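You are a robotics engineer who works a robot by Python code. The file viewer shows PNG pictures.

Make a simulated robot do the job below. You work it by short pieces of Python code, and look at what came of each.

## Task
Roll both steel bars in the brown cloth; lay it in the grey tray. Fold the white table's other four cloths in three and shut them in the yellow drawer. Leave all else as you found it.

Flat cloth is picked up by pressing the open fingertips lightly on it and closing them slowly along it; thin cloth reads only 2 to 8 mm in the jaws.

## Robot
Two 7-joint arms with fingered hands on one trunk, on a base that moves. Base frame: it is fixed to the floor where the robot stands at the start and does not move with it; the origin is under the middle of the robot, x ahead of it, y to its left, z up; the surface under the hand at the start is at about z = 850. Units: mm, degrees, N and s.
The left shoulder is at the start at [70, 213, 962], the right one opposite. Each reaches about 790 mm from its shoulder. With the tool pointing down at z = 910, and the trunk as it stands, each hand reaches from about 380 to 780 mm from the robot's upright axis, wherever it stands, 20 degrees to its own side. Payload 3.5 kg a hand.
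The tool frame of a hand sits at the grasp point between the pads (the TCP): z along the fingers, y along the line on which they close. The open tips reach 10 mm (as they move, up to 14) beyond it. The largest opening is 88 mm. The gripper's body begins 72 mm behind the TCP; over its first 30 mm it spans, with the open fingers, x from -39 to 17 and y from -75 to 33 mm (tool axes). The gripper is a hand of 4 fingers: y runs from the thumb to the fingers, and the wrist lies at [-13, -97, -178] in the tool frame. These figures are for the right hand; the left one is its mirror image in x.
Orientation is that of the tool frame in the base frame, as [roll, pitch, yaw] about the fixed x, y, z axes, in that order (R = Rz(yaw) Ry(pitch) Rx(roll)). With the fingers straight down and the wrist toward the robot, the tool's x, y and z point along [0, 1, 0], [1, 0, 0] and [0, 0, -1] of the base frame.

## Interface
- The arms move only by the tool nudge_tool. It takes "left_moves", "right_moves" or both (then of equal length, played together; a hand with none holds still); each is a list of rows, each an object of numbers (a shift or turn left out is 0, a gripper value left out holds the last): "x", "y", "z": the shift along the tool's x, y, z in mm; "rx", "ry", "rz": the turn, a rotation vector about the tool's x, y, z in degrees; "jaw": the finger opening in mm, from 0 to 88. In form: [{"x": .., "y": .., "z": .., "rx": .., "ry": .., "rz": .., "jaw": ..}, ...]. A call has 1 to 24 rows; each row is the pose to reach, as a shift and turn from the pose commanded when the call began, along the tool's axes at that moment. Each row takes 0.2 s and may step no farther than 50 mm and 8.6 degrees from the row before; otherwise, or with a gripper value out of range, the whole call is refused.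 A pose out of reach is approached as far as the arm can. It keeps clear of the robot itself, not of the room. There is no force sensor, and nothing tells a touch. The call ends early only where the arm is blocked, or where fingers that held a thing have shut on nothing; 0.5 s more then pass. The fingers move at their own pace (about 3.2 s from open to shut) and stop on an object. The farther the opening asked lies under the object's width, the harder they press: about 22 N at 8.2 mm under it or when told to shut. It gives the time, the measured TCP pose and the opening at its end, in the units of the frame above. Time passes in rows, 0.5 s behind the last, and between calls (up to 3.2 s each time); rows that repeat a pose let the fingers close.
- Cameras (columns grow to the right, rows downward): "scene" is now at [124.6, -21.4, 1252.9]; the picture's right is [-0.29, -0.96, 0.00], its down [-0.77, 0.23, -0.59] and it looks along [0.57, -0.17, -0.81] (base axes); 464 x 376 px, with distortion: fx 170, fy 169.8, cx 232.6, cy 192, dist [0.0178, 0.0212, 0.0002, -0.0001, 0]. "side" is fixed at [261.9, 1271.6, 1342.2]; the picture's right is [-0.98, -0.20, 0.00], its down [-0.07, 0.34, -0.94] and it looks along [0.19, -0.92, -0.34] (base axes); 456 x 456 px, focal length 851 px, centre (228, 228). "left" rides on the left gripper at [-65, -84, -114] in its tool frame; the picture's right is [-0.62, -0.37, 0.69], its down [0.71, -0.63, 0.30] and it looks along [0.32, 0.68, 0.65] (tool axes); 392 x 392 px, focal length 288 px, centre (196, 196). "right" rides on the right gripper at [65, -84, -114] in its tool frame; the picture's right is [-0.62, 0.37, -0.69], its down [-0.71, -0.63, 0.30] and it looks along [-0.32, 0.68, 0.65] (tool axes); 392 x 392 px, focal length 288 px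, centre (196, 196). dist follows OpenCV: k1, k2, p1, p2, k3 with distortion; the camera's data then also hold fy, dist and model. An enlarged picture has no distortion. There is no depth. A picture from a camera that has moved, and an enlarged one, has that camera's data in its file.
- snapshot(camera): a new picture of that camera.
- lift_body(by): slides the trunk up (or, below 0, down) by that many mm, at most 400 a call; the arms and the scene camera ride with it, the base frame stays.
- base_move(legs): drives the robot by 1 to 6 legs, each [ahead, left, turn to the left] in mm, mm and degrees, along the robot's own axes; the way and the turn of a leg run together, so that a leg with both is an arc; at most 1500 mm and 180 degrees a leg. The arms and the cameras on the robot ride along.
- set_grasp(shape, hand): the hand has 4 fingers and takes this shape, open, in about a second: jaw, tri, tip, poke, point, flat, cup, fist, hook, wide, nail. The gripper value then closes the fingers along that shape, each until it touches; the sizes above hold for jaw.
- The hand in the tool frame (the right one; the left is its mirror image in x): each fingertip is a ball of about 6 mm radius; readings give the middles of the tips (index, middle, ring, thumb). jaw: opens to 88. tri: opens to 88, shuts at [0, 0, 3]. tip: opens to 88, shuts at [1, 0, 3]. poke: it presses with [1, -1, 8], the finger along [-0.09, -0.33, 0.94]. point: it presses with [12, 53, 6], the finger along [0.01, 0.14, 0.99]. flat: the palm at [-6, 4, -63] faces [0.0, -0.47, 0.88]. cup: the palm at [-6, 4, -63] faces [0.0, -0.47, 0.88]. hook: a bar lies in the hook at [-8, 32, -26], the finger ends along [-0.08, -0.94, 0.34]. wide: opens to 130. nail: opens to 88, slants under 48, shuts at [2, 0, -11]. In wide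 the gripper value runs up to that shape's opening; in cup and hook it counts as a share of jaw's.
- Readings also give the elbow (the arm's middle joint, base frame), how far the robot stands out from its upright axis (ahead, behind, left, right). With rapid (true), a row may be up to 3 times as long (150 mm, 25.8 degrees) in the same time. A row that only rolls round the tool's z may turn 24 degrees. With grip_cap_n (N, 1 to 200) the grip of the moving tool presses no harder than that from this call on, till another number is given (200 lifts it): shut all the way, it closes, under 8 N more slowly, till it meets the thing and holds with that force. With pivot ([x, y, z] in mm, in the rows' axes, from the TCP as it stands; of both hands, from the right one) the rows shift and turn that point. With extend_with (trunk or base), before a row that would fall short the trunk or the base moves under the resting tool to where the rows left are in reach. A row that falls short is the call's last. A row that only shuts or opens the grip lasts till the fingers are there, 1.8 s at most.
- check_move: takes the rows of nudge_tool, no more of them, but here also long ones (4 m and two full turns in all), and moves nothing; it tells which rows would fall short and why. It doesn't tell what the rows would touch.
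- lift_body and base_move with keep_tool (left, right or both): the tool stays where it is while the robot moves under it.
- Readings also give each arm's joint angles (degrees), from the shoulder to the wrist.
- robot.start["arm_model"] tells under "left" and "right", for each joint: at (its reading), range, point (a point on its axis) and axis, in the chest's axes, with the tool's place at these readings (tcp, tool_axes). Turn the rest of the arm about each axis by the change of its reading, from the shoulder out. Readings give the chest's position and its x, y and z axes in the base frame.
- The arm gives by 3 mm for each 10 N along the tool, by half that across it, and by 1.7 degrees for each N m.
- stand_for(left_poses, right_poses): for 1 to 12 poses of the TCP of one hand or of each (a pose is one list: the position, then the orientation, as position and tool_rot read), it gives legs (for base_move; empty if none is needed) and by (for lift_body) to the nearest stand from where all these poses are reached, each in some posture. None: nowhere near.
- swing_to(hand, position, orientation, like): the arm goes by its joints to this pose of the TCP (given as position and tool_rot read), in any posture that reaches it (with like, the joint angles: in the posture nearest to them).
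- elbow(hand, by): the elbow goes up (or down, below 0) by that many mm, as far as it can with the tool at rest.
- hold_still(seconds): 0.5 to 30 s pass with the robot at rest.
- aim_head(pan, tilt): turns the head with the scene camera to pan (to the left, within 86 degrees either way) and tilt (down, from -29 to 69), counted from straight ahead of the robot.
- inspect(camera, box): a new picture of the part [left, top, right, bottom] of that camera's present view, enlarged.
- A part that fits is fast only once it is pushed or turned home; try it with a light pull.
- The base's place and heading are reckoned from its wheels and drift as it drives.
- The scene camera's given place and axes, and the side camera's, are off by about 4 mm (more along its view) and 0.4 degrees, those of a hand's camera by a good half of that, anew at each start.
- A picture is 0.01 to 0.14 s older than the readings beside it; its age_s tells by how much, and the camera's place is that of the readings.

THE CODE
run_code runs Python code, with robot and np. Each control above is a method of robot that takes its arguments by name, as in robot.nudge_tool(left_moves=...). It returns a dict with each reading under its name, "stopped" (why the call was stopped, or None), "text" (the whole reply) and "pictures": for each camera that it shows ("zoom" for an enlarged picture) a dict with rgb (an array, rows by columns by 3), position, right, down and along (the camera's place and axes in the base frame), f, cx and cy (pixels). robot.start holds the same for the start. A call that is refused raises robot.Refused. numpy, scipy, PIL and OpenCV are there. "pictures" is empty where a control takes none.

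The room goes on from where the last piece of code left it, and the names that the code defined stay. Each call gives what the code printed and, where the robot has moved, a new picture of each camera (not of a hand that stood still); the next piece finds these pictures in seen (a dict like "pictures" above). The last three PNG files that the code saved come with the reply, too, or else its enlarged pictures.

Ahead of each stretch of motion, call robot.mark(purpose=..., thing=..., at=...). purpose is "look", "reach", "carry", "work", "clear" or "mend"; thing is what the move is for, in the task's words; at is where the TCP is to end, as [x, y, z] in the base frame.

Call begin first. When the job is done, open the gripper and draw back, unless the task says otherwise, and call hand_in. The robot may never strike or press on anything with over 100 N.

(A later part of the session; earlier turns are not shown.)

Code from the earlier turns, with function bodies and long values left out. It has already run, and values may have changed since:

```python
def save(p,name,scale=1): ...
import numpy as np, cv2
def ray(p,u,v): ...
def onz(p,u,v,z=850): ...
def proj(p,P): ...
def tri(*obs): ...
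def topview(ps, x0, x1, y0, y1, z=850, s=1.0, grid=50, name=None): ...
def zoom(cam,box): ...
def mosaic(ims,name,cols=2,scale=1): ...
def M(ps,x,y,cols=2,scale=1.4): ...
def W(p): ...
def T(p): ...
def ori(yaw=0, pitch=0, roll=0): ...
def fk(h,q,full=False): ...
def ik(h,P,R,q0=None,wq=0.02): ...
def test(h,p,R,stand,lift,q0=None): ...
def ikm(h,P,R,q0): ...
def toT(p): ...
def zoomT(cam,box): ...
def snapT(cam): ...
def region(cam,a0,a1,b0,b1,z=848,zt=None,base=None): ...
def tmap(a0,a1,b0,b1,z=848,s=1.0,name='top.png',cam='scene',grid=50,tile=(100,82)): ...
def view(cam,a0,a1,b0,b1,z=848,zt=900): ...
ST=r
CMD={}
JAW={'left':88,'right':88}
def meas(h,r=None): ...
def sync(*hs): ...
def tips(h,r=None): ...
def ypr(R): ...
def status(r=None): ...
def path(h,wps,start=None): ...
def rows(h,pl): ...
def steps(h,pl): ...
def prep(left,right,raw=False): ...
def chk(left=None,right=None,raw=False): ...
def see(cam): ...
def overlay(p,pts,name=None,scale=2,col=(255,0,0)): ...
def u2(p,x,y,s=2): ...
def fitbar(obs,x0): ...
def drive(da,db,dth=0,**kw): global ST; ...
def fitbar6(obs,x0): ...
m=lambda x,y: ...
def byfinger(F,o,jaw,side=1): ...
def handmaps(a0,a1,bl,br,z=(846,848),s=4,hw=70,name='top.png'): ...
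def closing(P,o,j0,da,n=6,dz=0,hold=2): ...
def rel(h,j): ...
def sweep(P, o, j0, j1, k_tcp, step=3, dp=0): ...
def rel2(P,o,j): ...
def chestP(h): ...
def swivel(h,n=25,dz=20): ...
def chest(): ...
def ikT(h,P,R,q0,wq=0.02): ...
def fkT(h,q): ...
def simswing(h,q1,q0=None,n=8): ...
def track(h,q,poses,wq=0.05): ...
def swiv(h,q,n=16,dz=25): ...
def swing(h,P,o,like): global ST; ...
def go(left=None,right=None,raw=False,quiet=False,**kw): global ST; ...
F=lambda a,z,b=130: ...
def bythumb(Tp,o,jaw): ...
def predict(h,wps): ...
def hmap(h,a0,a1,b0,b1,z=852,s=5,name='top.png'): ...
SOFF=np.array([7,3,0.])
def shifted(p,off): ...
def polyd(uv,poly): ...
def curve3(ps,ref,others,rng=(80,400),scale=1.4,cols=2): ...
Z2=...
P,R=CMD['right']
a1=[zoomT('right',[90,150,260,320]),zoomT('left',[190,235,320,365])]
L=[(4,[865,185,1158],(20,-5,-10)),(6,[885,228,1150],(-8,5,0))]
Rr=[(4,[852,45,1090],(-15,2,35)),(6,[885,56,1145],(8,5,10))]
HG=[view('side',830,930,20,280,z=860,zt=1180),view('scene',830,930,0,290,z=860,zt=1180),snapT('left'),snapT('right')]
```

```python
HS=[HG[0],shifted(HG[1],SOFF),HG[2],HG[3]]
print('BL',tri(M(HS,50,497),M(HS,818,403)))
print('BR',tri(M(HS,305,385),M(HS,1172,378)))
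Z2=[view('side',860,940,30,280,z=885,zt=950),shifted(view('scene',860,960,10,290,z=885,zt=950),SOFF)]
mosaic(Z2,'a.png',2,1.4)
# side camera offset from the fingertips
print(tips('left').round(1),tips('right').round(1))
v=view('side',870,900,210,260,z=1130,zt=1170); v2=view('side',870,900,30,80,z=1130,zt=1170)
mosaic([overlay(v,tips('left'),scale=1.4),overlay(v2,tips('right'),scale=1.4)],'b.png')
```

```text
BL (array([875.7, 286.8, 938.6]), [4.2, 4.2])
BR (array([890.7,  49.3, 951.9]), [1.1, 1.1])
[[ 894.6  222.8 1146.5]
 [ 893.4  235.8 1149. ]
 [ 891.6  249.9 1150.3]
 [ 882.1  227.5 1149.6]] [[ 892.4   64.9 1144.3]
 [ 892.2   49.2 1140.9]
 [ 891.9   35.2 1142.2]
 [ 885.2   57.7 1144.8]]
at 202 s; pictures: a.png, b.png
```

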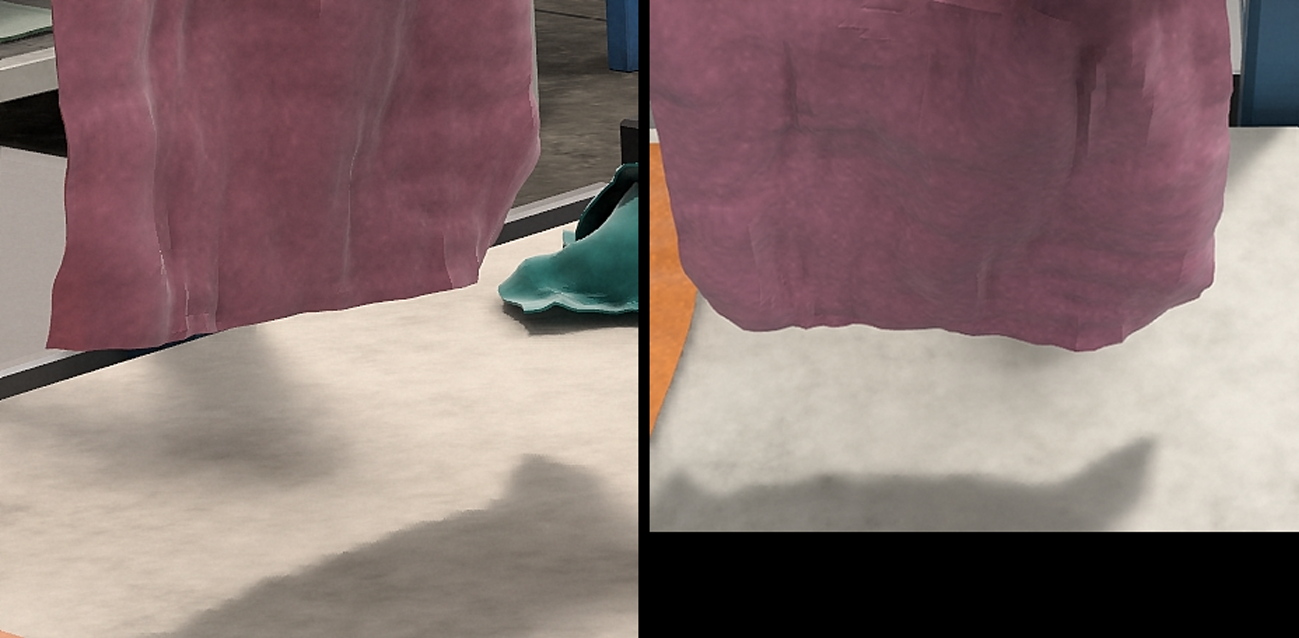

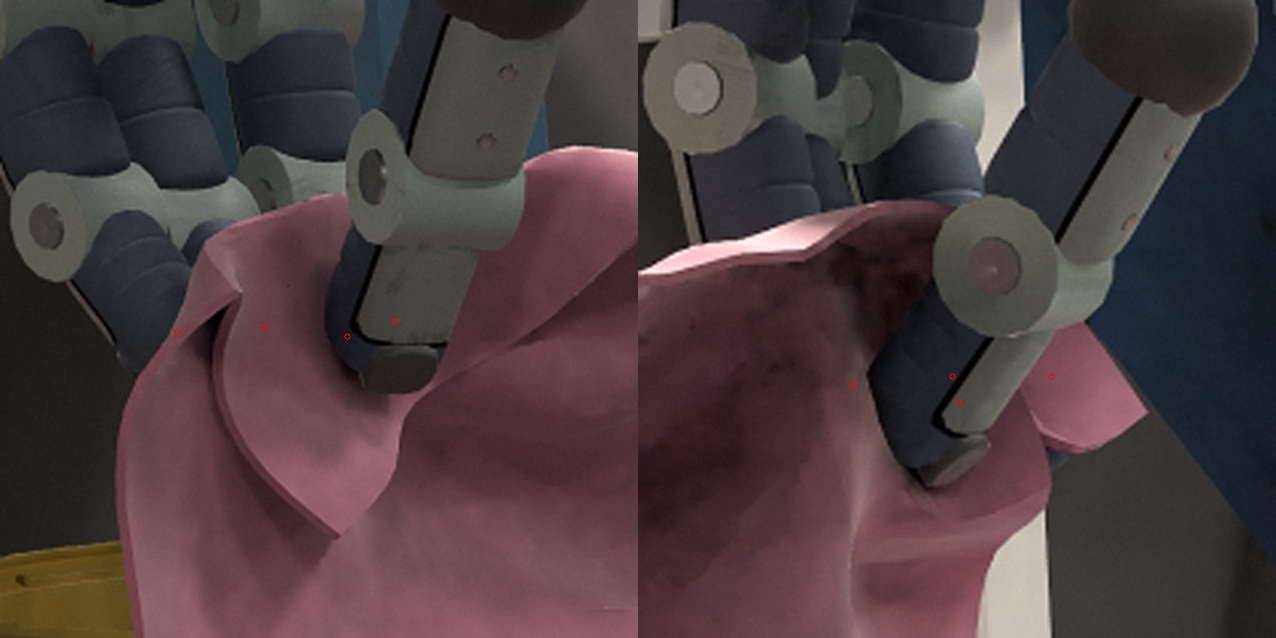

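```python
status()
print(CMD,JAW,ST)
ps=[snapT(c) for c in ['scene','side','left','right']]
mosaic([p['rgb'] for p in ps],'m.png',2,1.4)
```

```text
t 198.1 stopped: None | base [284.6  75. ] -21.2 chest z 1232.1
  left [ 884.8  227.7 1149.8] ypr [-8.   5.1 -0.1] meas-cmd [-0.2 -0.3 -0.2] w 4.8 q [143, 21, 34, 97, 32, -6, -22]
     tips [[-3.5, 10.1, 4.2], [9.2, 7.3, 1.4], [22.9, 3.7, -0.2], [-0.6, -2.7, 0.0]] tipz [1146.5 1149.  1150.3 1149.6]
  right [ 884.6   56.7 1145.2] ypr [ 7.7  5.1 10.2] meas-cmd [-0.4  0.7  0.2] w 4.0 q [142, 2, 32, 92, 19, -9, 1]
     tips [[6.7, 8.7, 2.9], [-9.2, 6.1, 3.3], [-22.5, 4.0, -0.6], [0.8, 0.7, 0.6]] tipz [1144.3 1140.9 1142.2 1144.8]
{'left': (array([ 885.,  228., 1150.]), array([[ 1.39173101e-01,  9.86499800e-01,  8.63075491e-02],
       [ 9.90268069e-01, -1.38643505e-01, -1.21297350e-02],
       [ 6.93889390e-18,  8.71557427e-02, -9.96194698e-01]])), 'right': (array([ 885.,   56., 1145.]), array([[-0.1520459 ,  0.9864998 ,  0.06082919],
       [ 0.97311737,  0.13864351,  0.1839037 ],
       [ 0.17298739,  0.08715574, -0.98106026]]))} {'left': 0.0, 'right': 0.0} {'stopped': None, 'text': "time_s: 198.1\nleft_position: [906.6, -113.2, 1149.8]\nleft_tool_rot: [174.9, 0.1, 60.4]\nleft_grip_width: 4.8\nleft_shape: jaw\nleft_fingertips: [[-3.5, 10.1, 4.2], [9.2, 7.3, 1.4], [22.9, 3.7, -0.2], [-0.6, -2.7, 0.0]]\nleft_joint angles: [143.2, 20.7, 34.0, 97.2, 32.1, -6.3, -22.2]\nleft_elbow: [641.0, 150.0, 1444.0]\nright_position: [843.6, -272.2, 1145.2]\nright_tool_rot: [174.8, -10.2, 77.1]\nright_grip_width: 4.0\nright_shape: jaw\nright_fingertips: [[6.7, 8.7, 2.9], [-9.2, 6.1, 3.3], [-22.5, 4.0, -0.6], [0.8, 0.7, 0.6]]\nright_joint angles: [142.2, 2.4, 31.9, 92.0, 18.7, -8.8, 1.1]\nright_elbow: [466.8, -330.9, 1451.1]\nleft joints allow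 a turn about the tool's z of: [120.0, -80.0]\nright joints allow a turn about the tool's z of: [40.0, -100.0]\ntrunk travel left (down, up): [-796.0, 44.0]\nrobot x, y, heading: [292.2, -34.8, -21.2]\nstands out: [640.0, 260.0, 380.0, 280.0]\nchest position: [295.6, -37.9, 1232.1]\nchest axes: [[0.9313, -0.3641, -0.0037], [0.3641, 0.9313, -0.0008], [0.0037, -0.0006, 1.0]]\nhead pan, tilt: [0.0, 58.1]", 'time_s': 198.1, 'left_position': [906.6, -113.2, 1149.8], 'left_tool_rot': [174.9, 0.1, 60.4], 'left_grip_width': 4.8, 'left_shape': 'jaw', 'left_fingertips': [[-3.5, 10.1, 4.2], [9.2, 7.3, 1.4], [22.9, 3.7, -0.2], [-0.6, -2.7, 0.0]], 'left_joint angles': [143.2, 20.7, 34.0, 97.2, 32.1, -6.3, -22.2], 'left_elbow': [641.0, 150.0, 1444.0], 'right_position': [843.6, -272.2, 1145.2], 'right_tool_rot': [174.8, -10.2, 77.1], 'right_grip_width': 4.0, 'right_shape': 'jaw', 'right_fingertips': [[6.7, 8.7, 2.9], [-9.2, 6.1, 3.3], [-22.5, 4.0, -0.6], [0.8, 0.7, 0.6]], 'right_joint angles': [142.2, 2.4, 31.9, 92.0, 18.7, -8.8, 1.1], 'right_elbow': [466.8, -330.9, 1451.1], "left joints allow a turn about the tool's z of": [120.0, -80.0], "right joints allow a turn about the tool's z of": [40.0, -100.0], 'trunk travel left (down, up)': [-796.0, 44.0], 'robot x, y, heading': [292.2, -34.8, -21.2], 'stands out': [640.0, 260.0, 380.0, 280.0], 'chest position': [295.6, -37.9, 1232.1], 'chest axes': [[0.9313, -0.3641, -0.0037], [0.3641, 0.9313, -0.0008], [0.0037, -0.0006, 1.0]], 'head pan, tilt': [0.0, 58.1], 'pictures': {}}
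at 202 s; pictures: m.png
```

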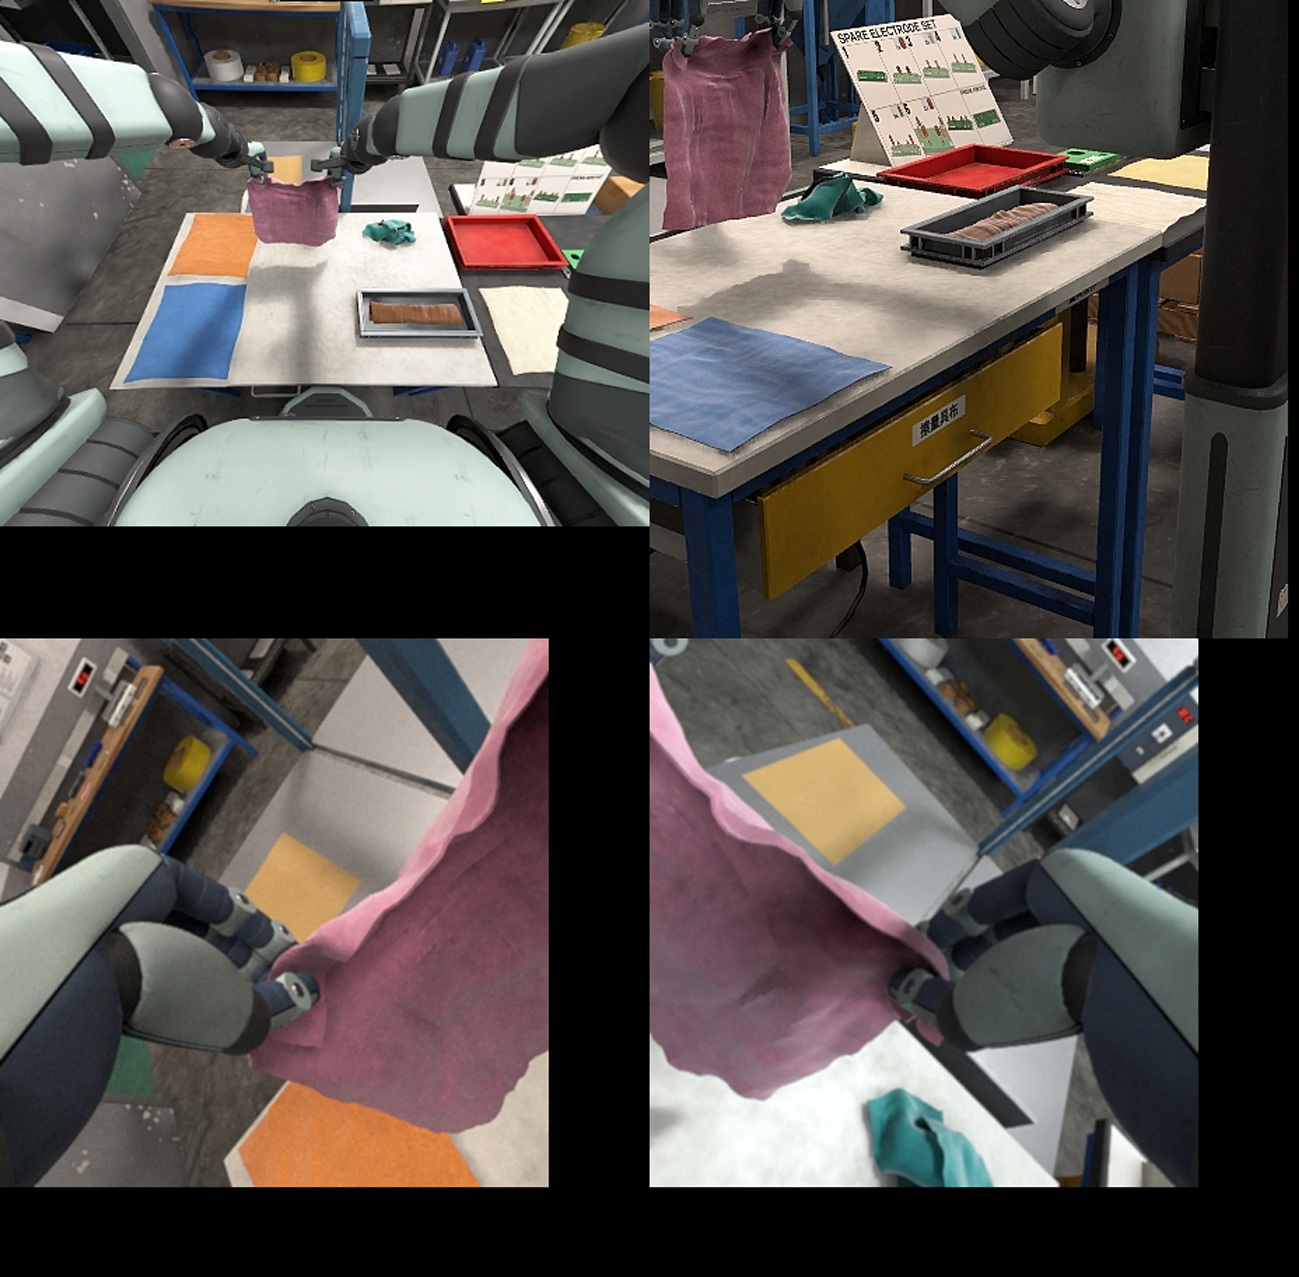

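```python
Lw=[(6,[1008,242,1078],(-8,10,0),None),(2,[980,242,1044],(-8,10,0),None),(9,[815,242,893],(-6,8,0),None)]
Rw=[(6,[1008,64,1072],(8,10,8),None),(2,[980,64,1040],(8,10,8),None),(9,[815,64,892],(6,8,2),None)]
print(chk(Lw,Rw))
print(predict('left',Lw)); print(predict('right',Rw))
```

```text
left rows 17 max step [42.5  0.8]
right rows 17 max step [42.5  0.9]
every row is in reach
left fingertips at the last pose, as now bent (base frame): [[854.0, -83.0, 891.0], [857.0, -70.0, 892.0], [860.0, -56.0, 894.0], [844.0, -75.0, 893.0]]
right fingertips at the last pose, as now bent (base frame): [[792.0, -236.0, 891.0], [786.0, -250.0, 890.0], [778.0, -263.0, 892.0], [783.0, -239.0, 893.0]]
{'stopped': None, 'text': 'every row is in reach\nleft fingertips at the last pose, as now bent (base frame): [[854.0, -83.0, 891.0], [857.0, -70.0, 892.0], [860.0, -56.0, 894.0], [844.0, -75.0, 893.0]]\nright fingertips at the last pose, as now bent (base frame): [[792.0, -236.0, 891.0], [786.0, -250.0, 890.0], [778.0, -263.0, 892.0], [783.0, -239.0, 893.0]]', 'every row is in reach': '', 'left fingertips at the last pose, as now bent (base frame)': [[854.0, -83.0, 891.0], [857.0, -70.0, 892.0], [860.0, -56.0, 894.0], [844.0, -75.0, 893.0]], 'right fingertips at the last pose, as now bent (base frame)': [[792.0, -236.0, 891.0], [786.0, -250.0, 890.0], [778.0, -263.0, 892.0], [783.0, -239.0, 893.0]], 'pictures': {}}
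left end q [112.  23.  25. 110.  14.  39. -25.] maxerr 0.0 max q6 39
None
right end q [113. -12.  27.  99.  29.  31.  13.] maxerr 0.0 max q6 31
None
at 202 s; pictures: scene, side
```

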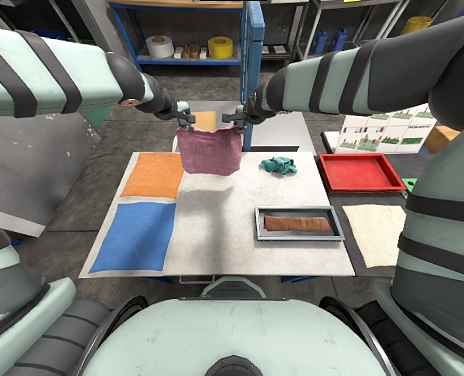

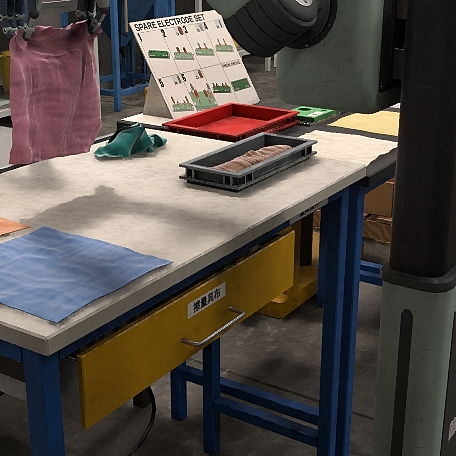

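```python
robot.mark(purpose="carry",thing="pink cloth",at=W([795,242,860]).tolist())
go(Lw,Rw)
ps=[snapT(c) for c in ['scene','side','left','right']]
mosaic([p['rgb'] for p in ps],'m.png',2,1.4)
tmap(700,1100,-50,400,z=848,s=2,name='top.png')
```

```text
t 206.3 stopped: None | base [284.6  75. ] -21.2 chest z 1233.2
  left [815.4 241.3 892.8] ypr [-6.   8.1 -0.2] meas-cmd [ 0.4 -0.7 -0.2] w 4.8 q [112, 24, 25, 110, 14, 39, -26]
     tips [[-3.5, 10.1, 4.2], [9.2, 7.3, 1.4], [22.9, 3.7, -0.2], [-0.6, -2.7, 0.0]] tipz [890.1 892.4 893.4 892.4]
  right [815.   63.9 892. ] ypr [5.7 7.9 2.2] meas-cmd [-0.  -0.1  0. ] w 4.0 q [112, -11, 29, 100, 30, 32, 12]
     tips [[6.7, 8.7, 2.9], [-9.2, 6.1, 3.3], [-22.5, 4.0, -0.6], [1.0, 0.4, -1.1]] tipz [890.6 889.2 892.3 893.2]
at 206 s; pictures: scene, right, left, side, m.png, top.png
```

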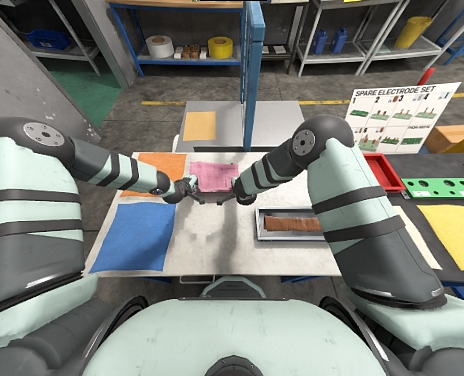

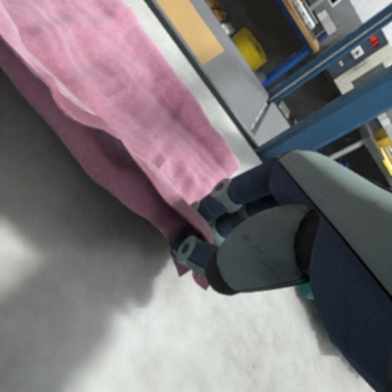

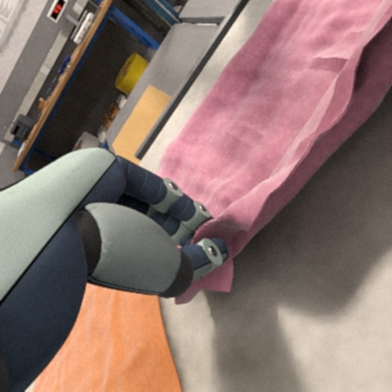

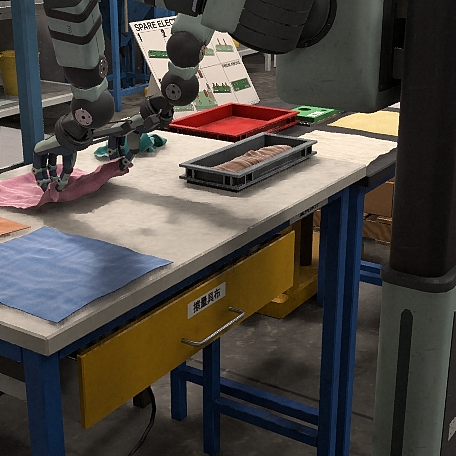

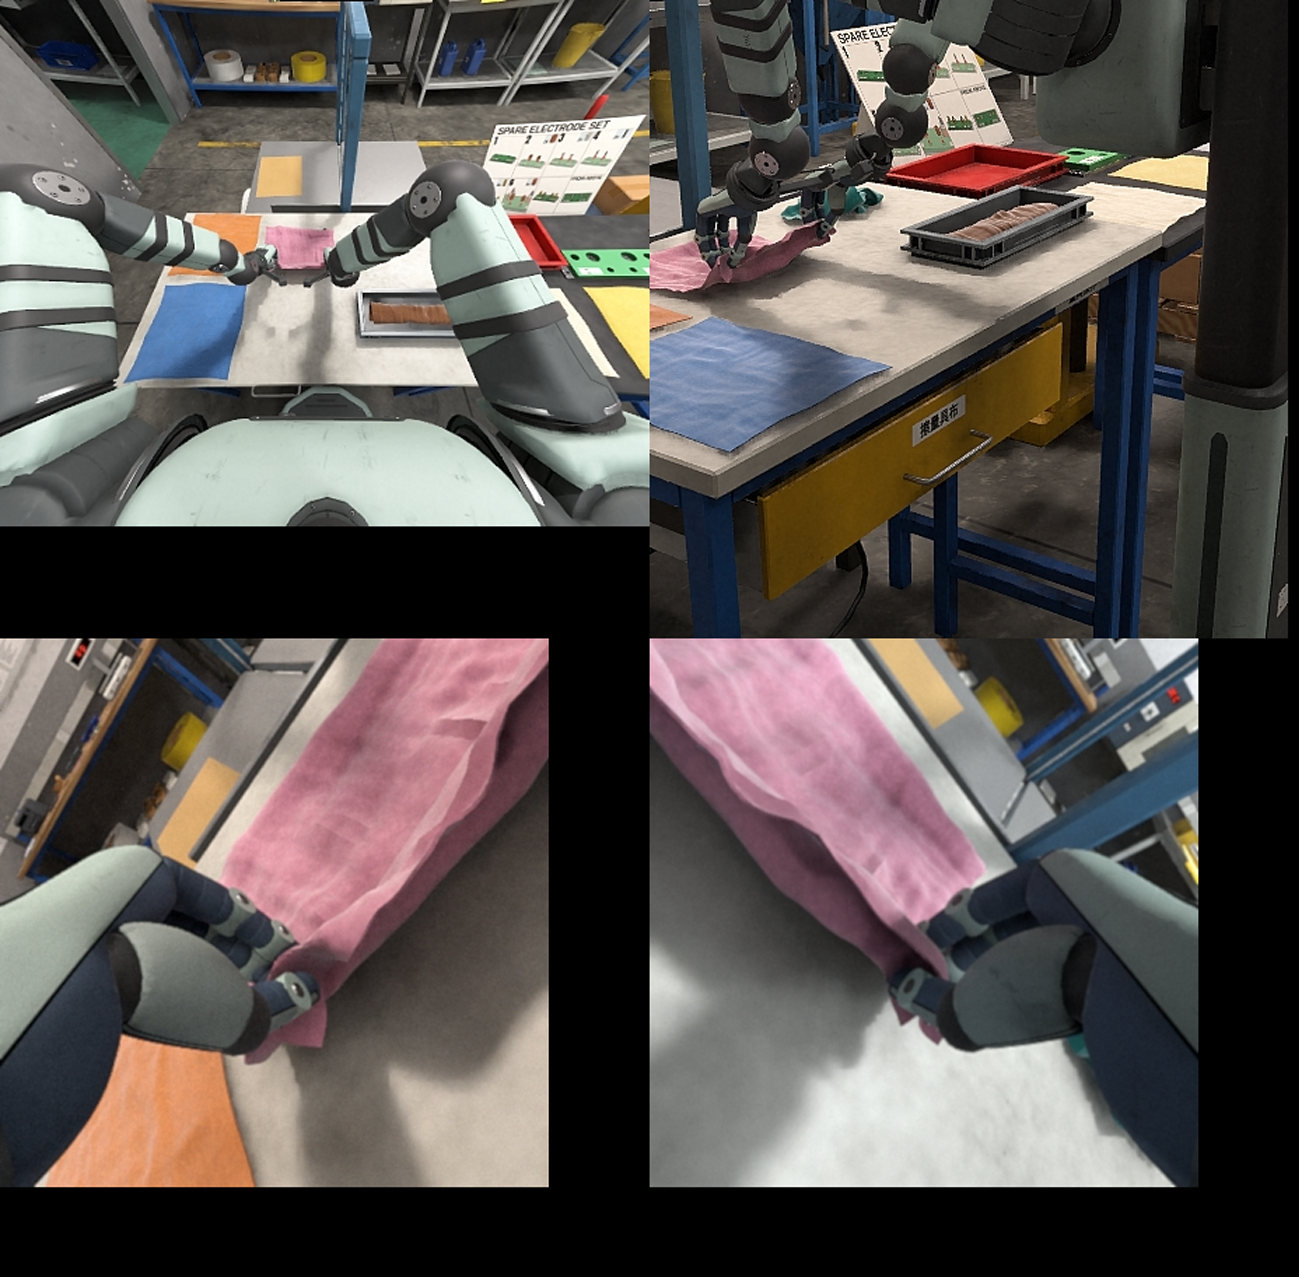

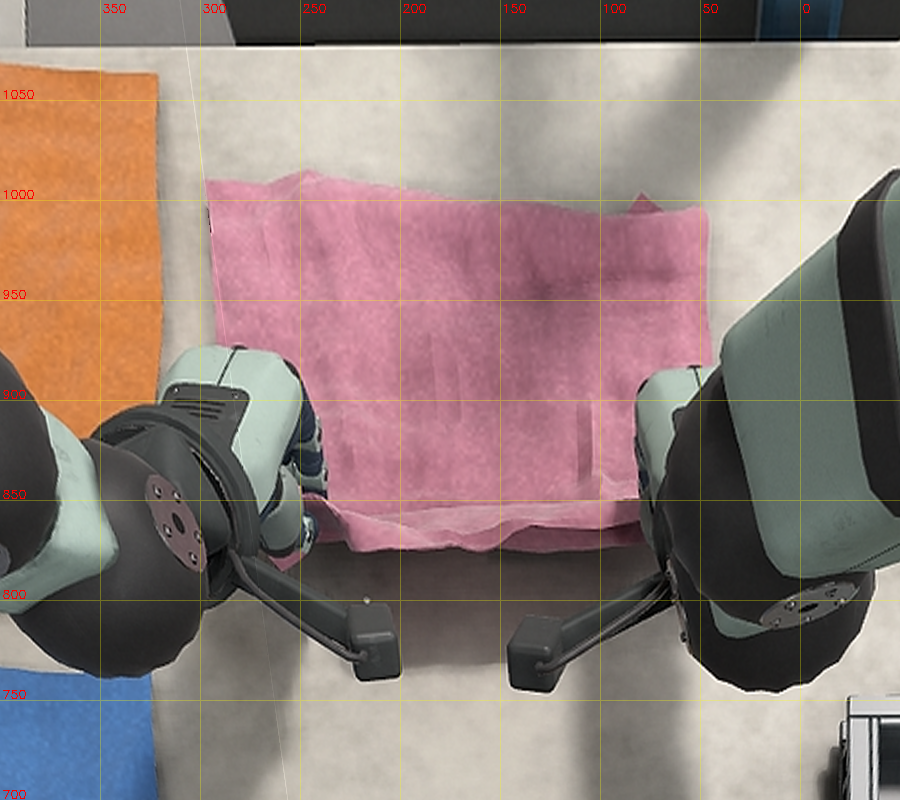

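```python
z1=zoomT('scene',[180,150,250,205])
z2=zoomT('left',[150,0,392,242])
z3=zoomT('right',[0,0,242,242])
z4=zoomT('side',[0,130,140,230])
mosaic([z['rgb'] for z in (z1,z2,z3,z4)],'m.png',2,1.4)
print([z['rgb'].shape for z in (z1,z2,z3,z4)])
```

```text
[(380, 464, 3), (392, 392, 3), (392, 392, 3), (456, 456, 3)]
at 206 s; pictures: m.png
```

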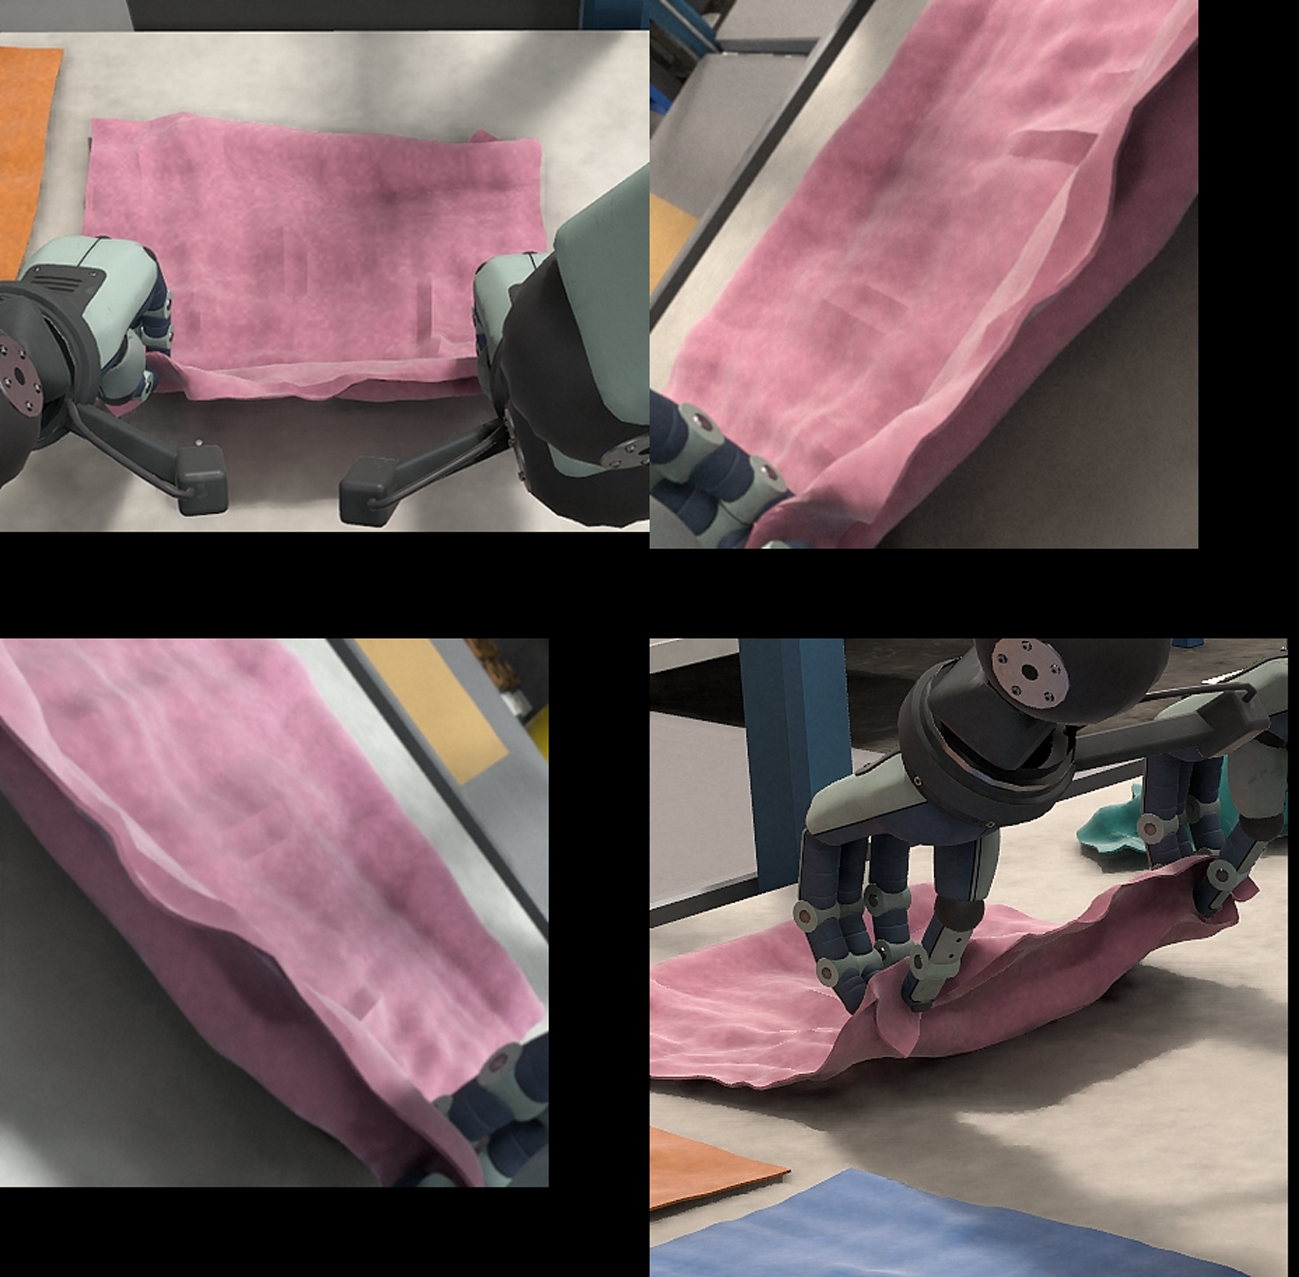

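```python
z1=zoomT('scene',[213,153,243,177])
z1b=zoomT('scene',[185,153,215,177])
z2=zoomT('left',[220,0,320,100])
z3=zoomT('right',[150,90,260,200])
mosaic([z['rgb'] for z in (z1b,z1,z2,z3)],'m.png',2,1.4)
print([z['rgb'].shape for z in (z1,z2,z3,z4)])
pl,pr=snapT('left'),snapT('right')
for nm,p in (('l',pl),('r',pr)):
    print(nm,[np.round(proj(p,np.array(q))) for q in ([1000,50,850],[1010,295,850],[1000,80,850])])
```

```text
[(380, 464, 3), (392, 392, 3), (392, 392, 3), (456, 456, 3)]
l [array([291.,  -7.]), array([149., 186.]), array([271.,  21.])]
r [array([226., 163.]), array([ 79., -39.]), array([210., 142.])]
at 206 s; pictures: m.png
```

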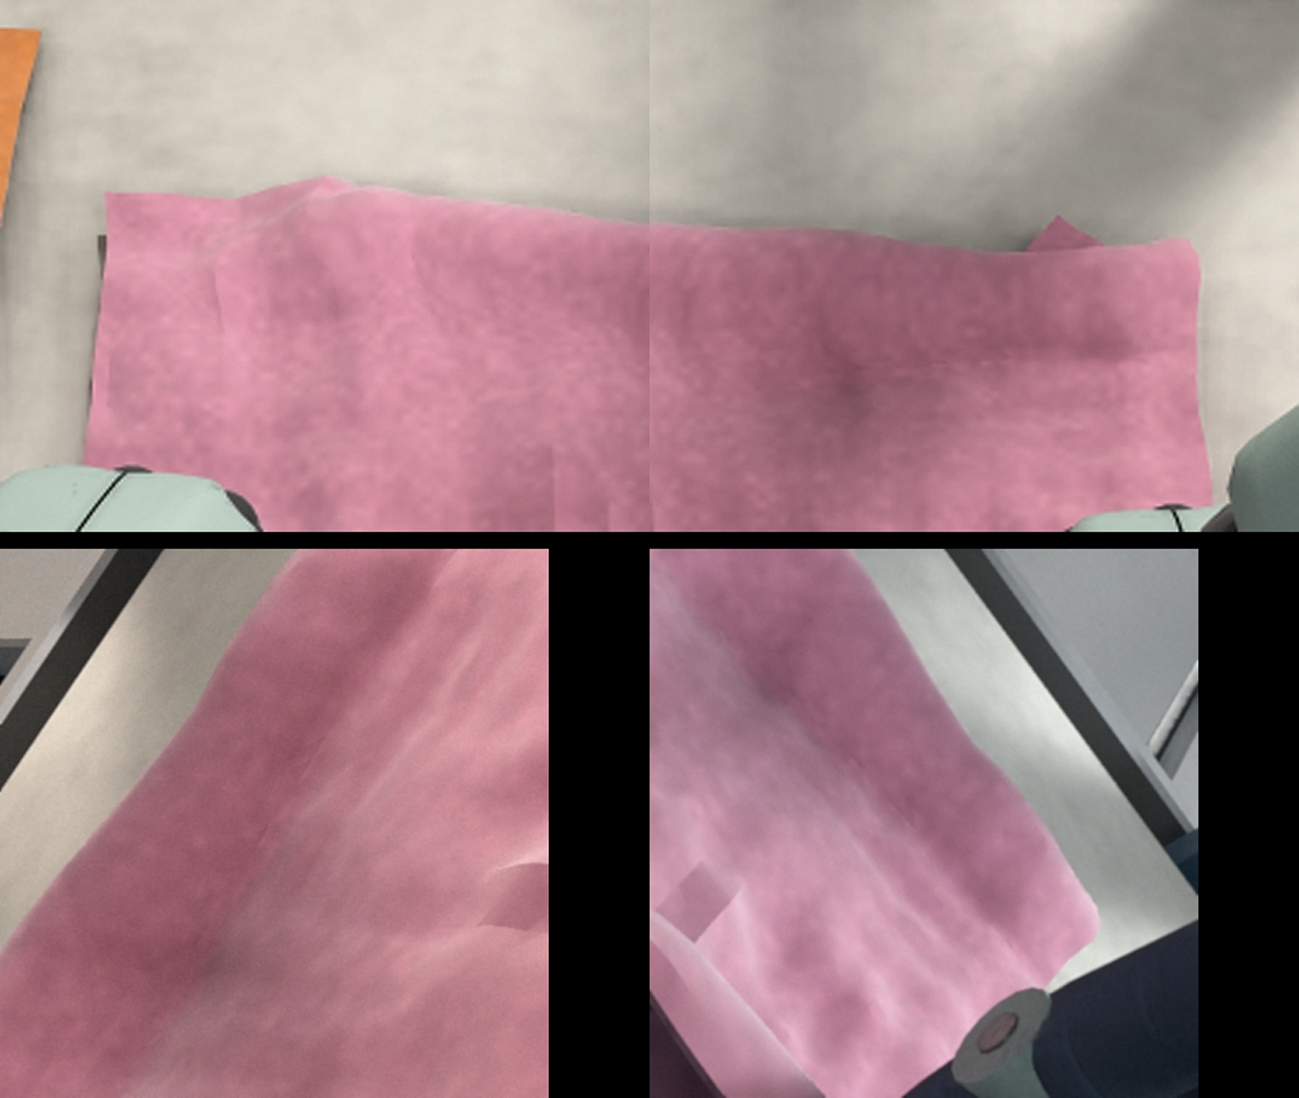

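```python
Lw=[(5,[745,242,880],(-6,8,0),None)]
Rw=[(5,[745,64,878],(6,8,0),None)]
go(Lw,Rw)
z1=zoomT('scene',[175,155,250,215])
z4=zoomT('side',[0,130,160,240])
ps=[z1,z4,snapT('left'),snapT('right')]
mosaic([p['rgb'] for p in ps],'m.png',2,1.4)
tmap(650,1050,-50,400,z=848,s=2,name='top.png')
```

```text
t 207.8 stopped: None | base [284.6  75. ] -21.2 chest z 1232.0
  left [744.6 241.  880.7] ypr [-6.   8.1 -0.2] meas-cmd [-0.4 -1.   0.7] w 4.8 q [111, 26, 23, 124, 12, 53, -27]
     tips [[-3.5, 10.1, 4.2], [9.2, 7.3, 1.4], [22.9, 3.7, -0.2], [-0.6, -2.7, 0.0]] tipz [878.  880.3 881.3 880.3]
  right [744.6  64.2 878.5] ypr [6.  7.9 0. ] meas-cmd [-0.4  0.2  0.5] w 4.0 q [107, -10, 39, 110, 50, 43, 23]
     tips [[6.7, 8.7, 2.9], [-9.2, 6.1, 3.3], [-22.5, 4.0, -0.6], [1.0, 0.4, -1.1]] tipz [876.8 876.1 879.6 879.6]
at 208 s; pictures: scene, right, left, side, m.png, top.png
```

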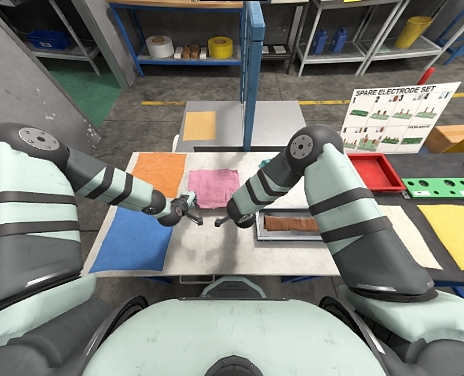

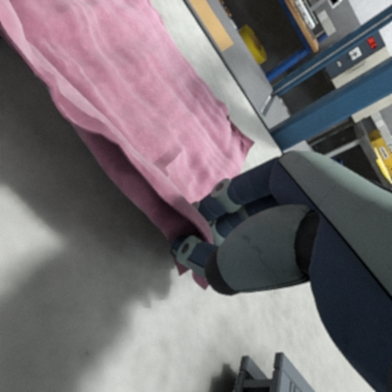

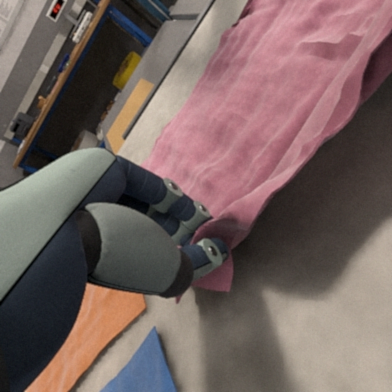

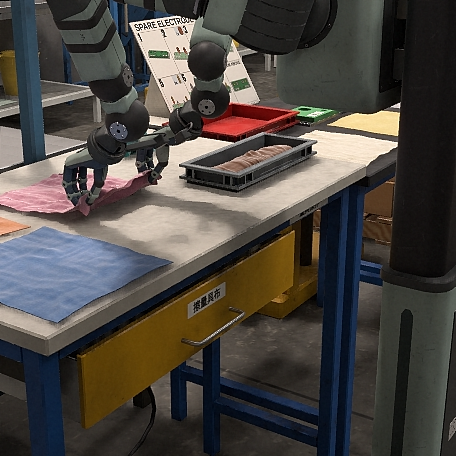

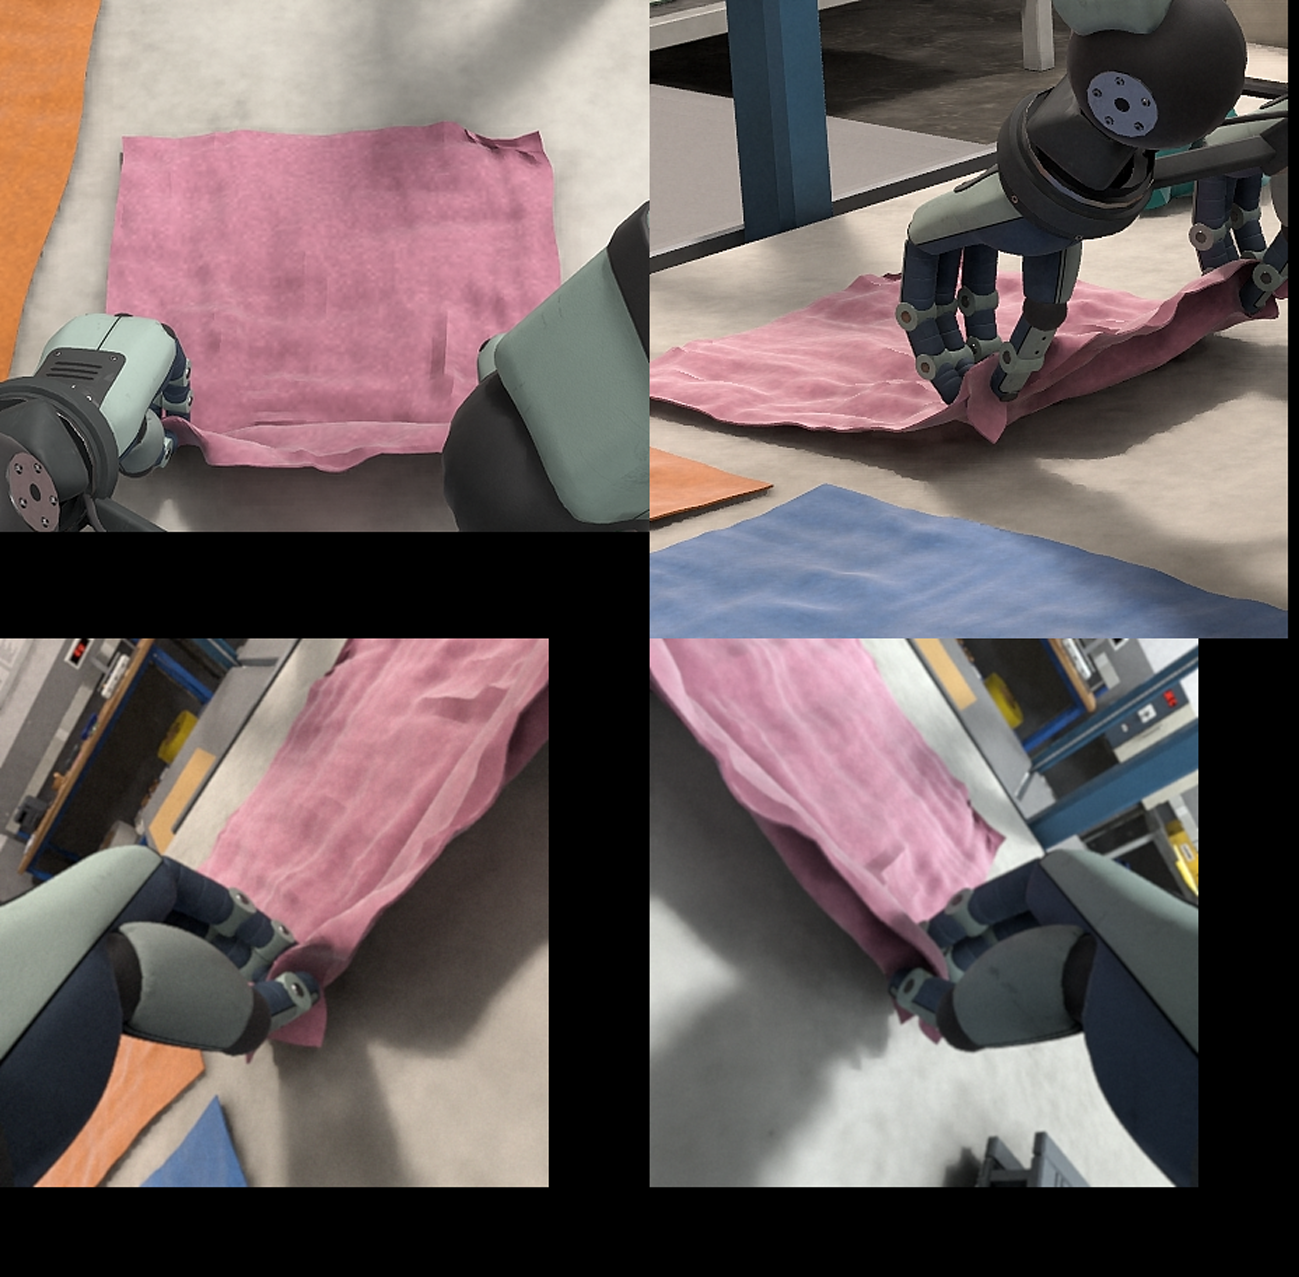

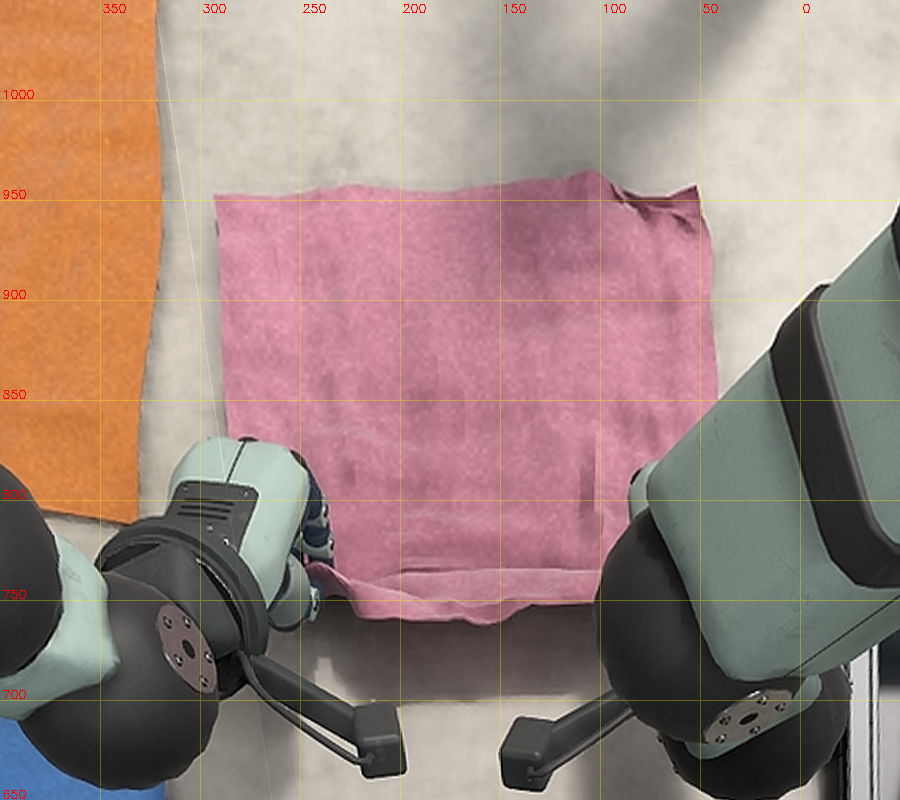

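```python
print(sweep(np.array([750,242,857.]),(-6,6,0),5,50,0.45,step=5))
print(sweep(np.array([750,242,857.]),(0,0,0),54,27,0.4))
import dis
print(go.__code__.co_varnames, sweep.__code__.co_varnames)
```

```text
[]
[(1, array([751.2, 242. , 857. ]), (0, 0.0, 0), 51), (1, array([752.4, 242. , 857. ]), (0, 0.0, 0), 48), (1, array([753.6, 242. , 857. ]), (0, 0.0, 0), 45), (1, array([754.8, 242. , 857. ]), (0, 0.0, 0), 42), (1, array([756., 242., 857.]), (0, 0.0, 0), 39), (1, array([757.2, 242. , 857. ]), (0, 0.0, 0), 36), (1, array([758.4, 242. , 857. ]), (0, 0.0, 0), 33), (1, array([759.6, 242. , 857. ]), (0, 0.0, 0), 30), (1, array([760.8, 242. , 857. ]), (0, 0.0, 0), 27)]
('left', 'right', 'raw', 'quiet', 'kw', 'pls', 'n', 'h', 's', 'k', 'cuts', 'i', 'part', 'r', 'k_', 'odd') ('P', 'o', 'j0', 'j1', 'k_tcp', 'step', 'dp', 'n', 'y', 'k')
at 208 s; pictures: none, as the robot has not moved
```

```python
robot.mark(purpose="clear",thing="pink cloth",at=W([730,242,900]).tolist())
Lw=[(3,[750,243,858],(-6,6,0),None),(9,[732,244,856],(-6,2,0),(48,)),(3,[730,244,890],(-6,2,0),54)]
Rw=[(3,[742,63,859],(6,6,0),None),(9,[712,63,861],(6,6,0),(48,)),(3,[690,63,890],(6,2,0),54)]
JAW['left']=5;JAW['right']=5
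go(Lw,Rw)
z1=zoomT('scene',[175,160,250,220])
z4=zoomT('side',[20,130,180,240])
ps=[z1,z4,snapT('left'),snapT('right')]
mosaic([p['rgb'] for p in ps],'m.png',2,1.4)
```

```text
t 211.4 stopped: None | base [284.6  75. ] -21.2 chest z 1232.3
  left [730.  244.  889.7] ypr [-5.9  2.  -0.2] meas-cmd [ 0.  -0.  -0.3] w 56.7 q [115, 25, 25, 126, 21, 45, -19]
     tips [[-5.7, 33.4, 4.3], [8.9, 33.0, 3.1], [23.4, 33.1, 0.4], [0.1, -34.9, 3.2]] tipz [886.6 887.7 890.4 885.3]
  right [690.2  63.6 890.8] ypr [ 6.1  2.3 -0.1] meas-cmd [0.2 0.6 0.8] w 52.9 q [110, -11, 44, 120, 58, 39, 32]
     tips [[5.1, 32.6, 4.0], [-10.8, 32.8, 2.9], [-22.5, 33.7, 0.1], [-0.1, -33.5, 1.4]] tipz [888.1 889.2 892.1 888.1]
at 211 s; pictures: scene, right, left, side, m.png
```

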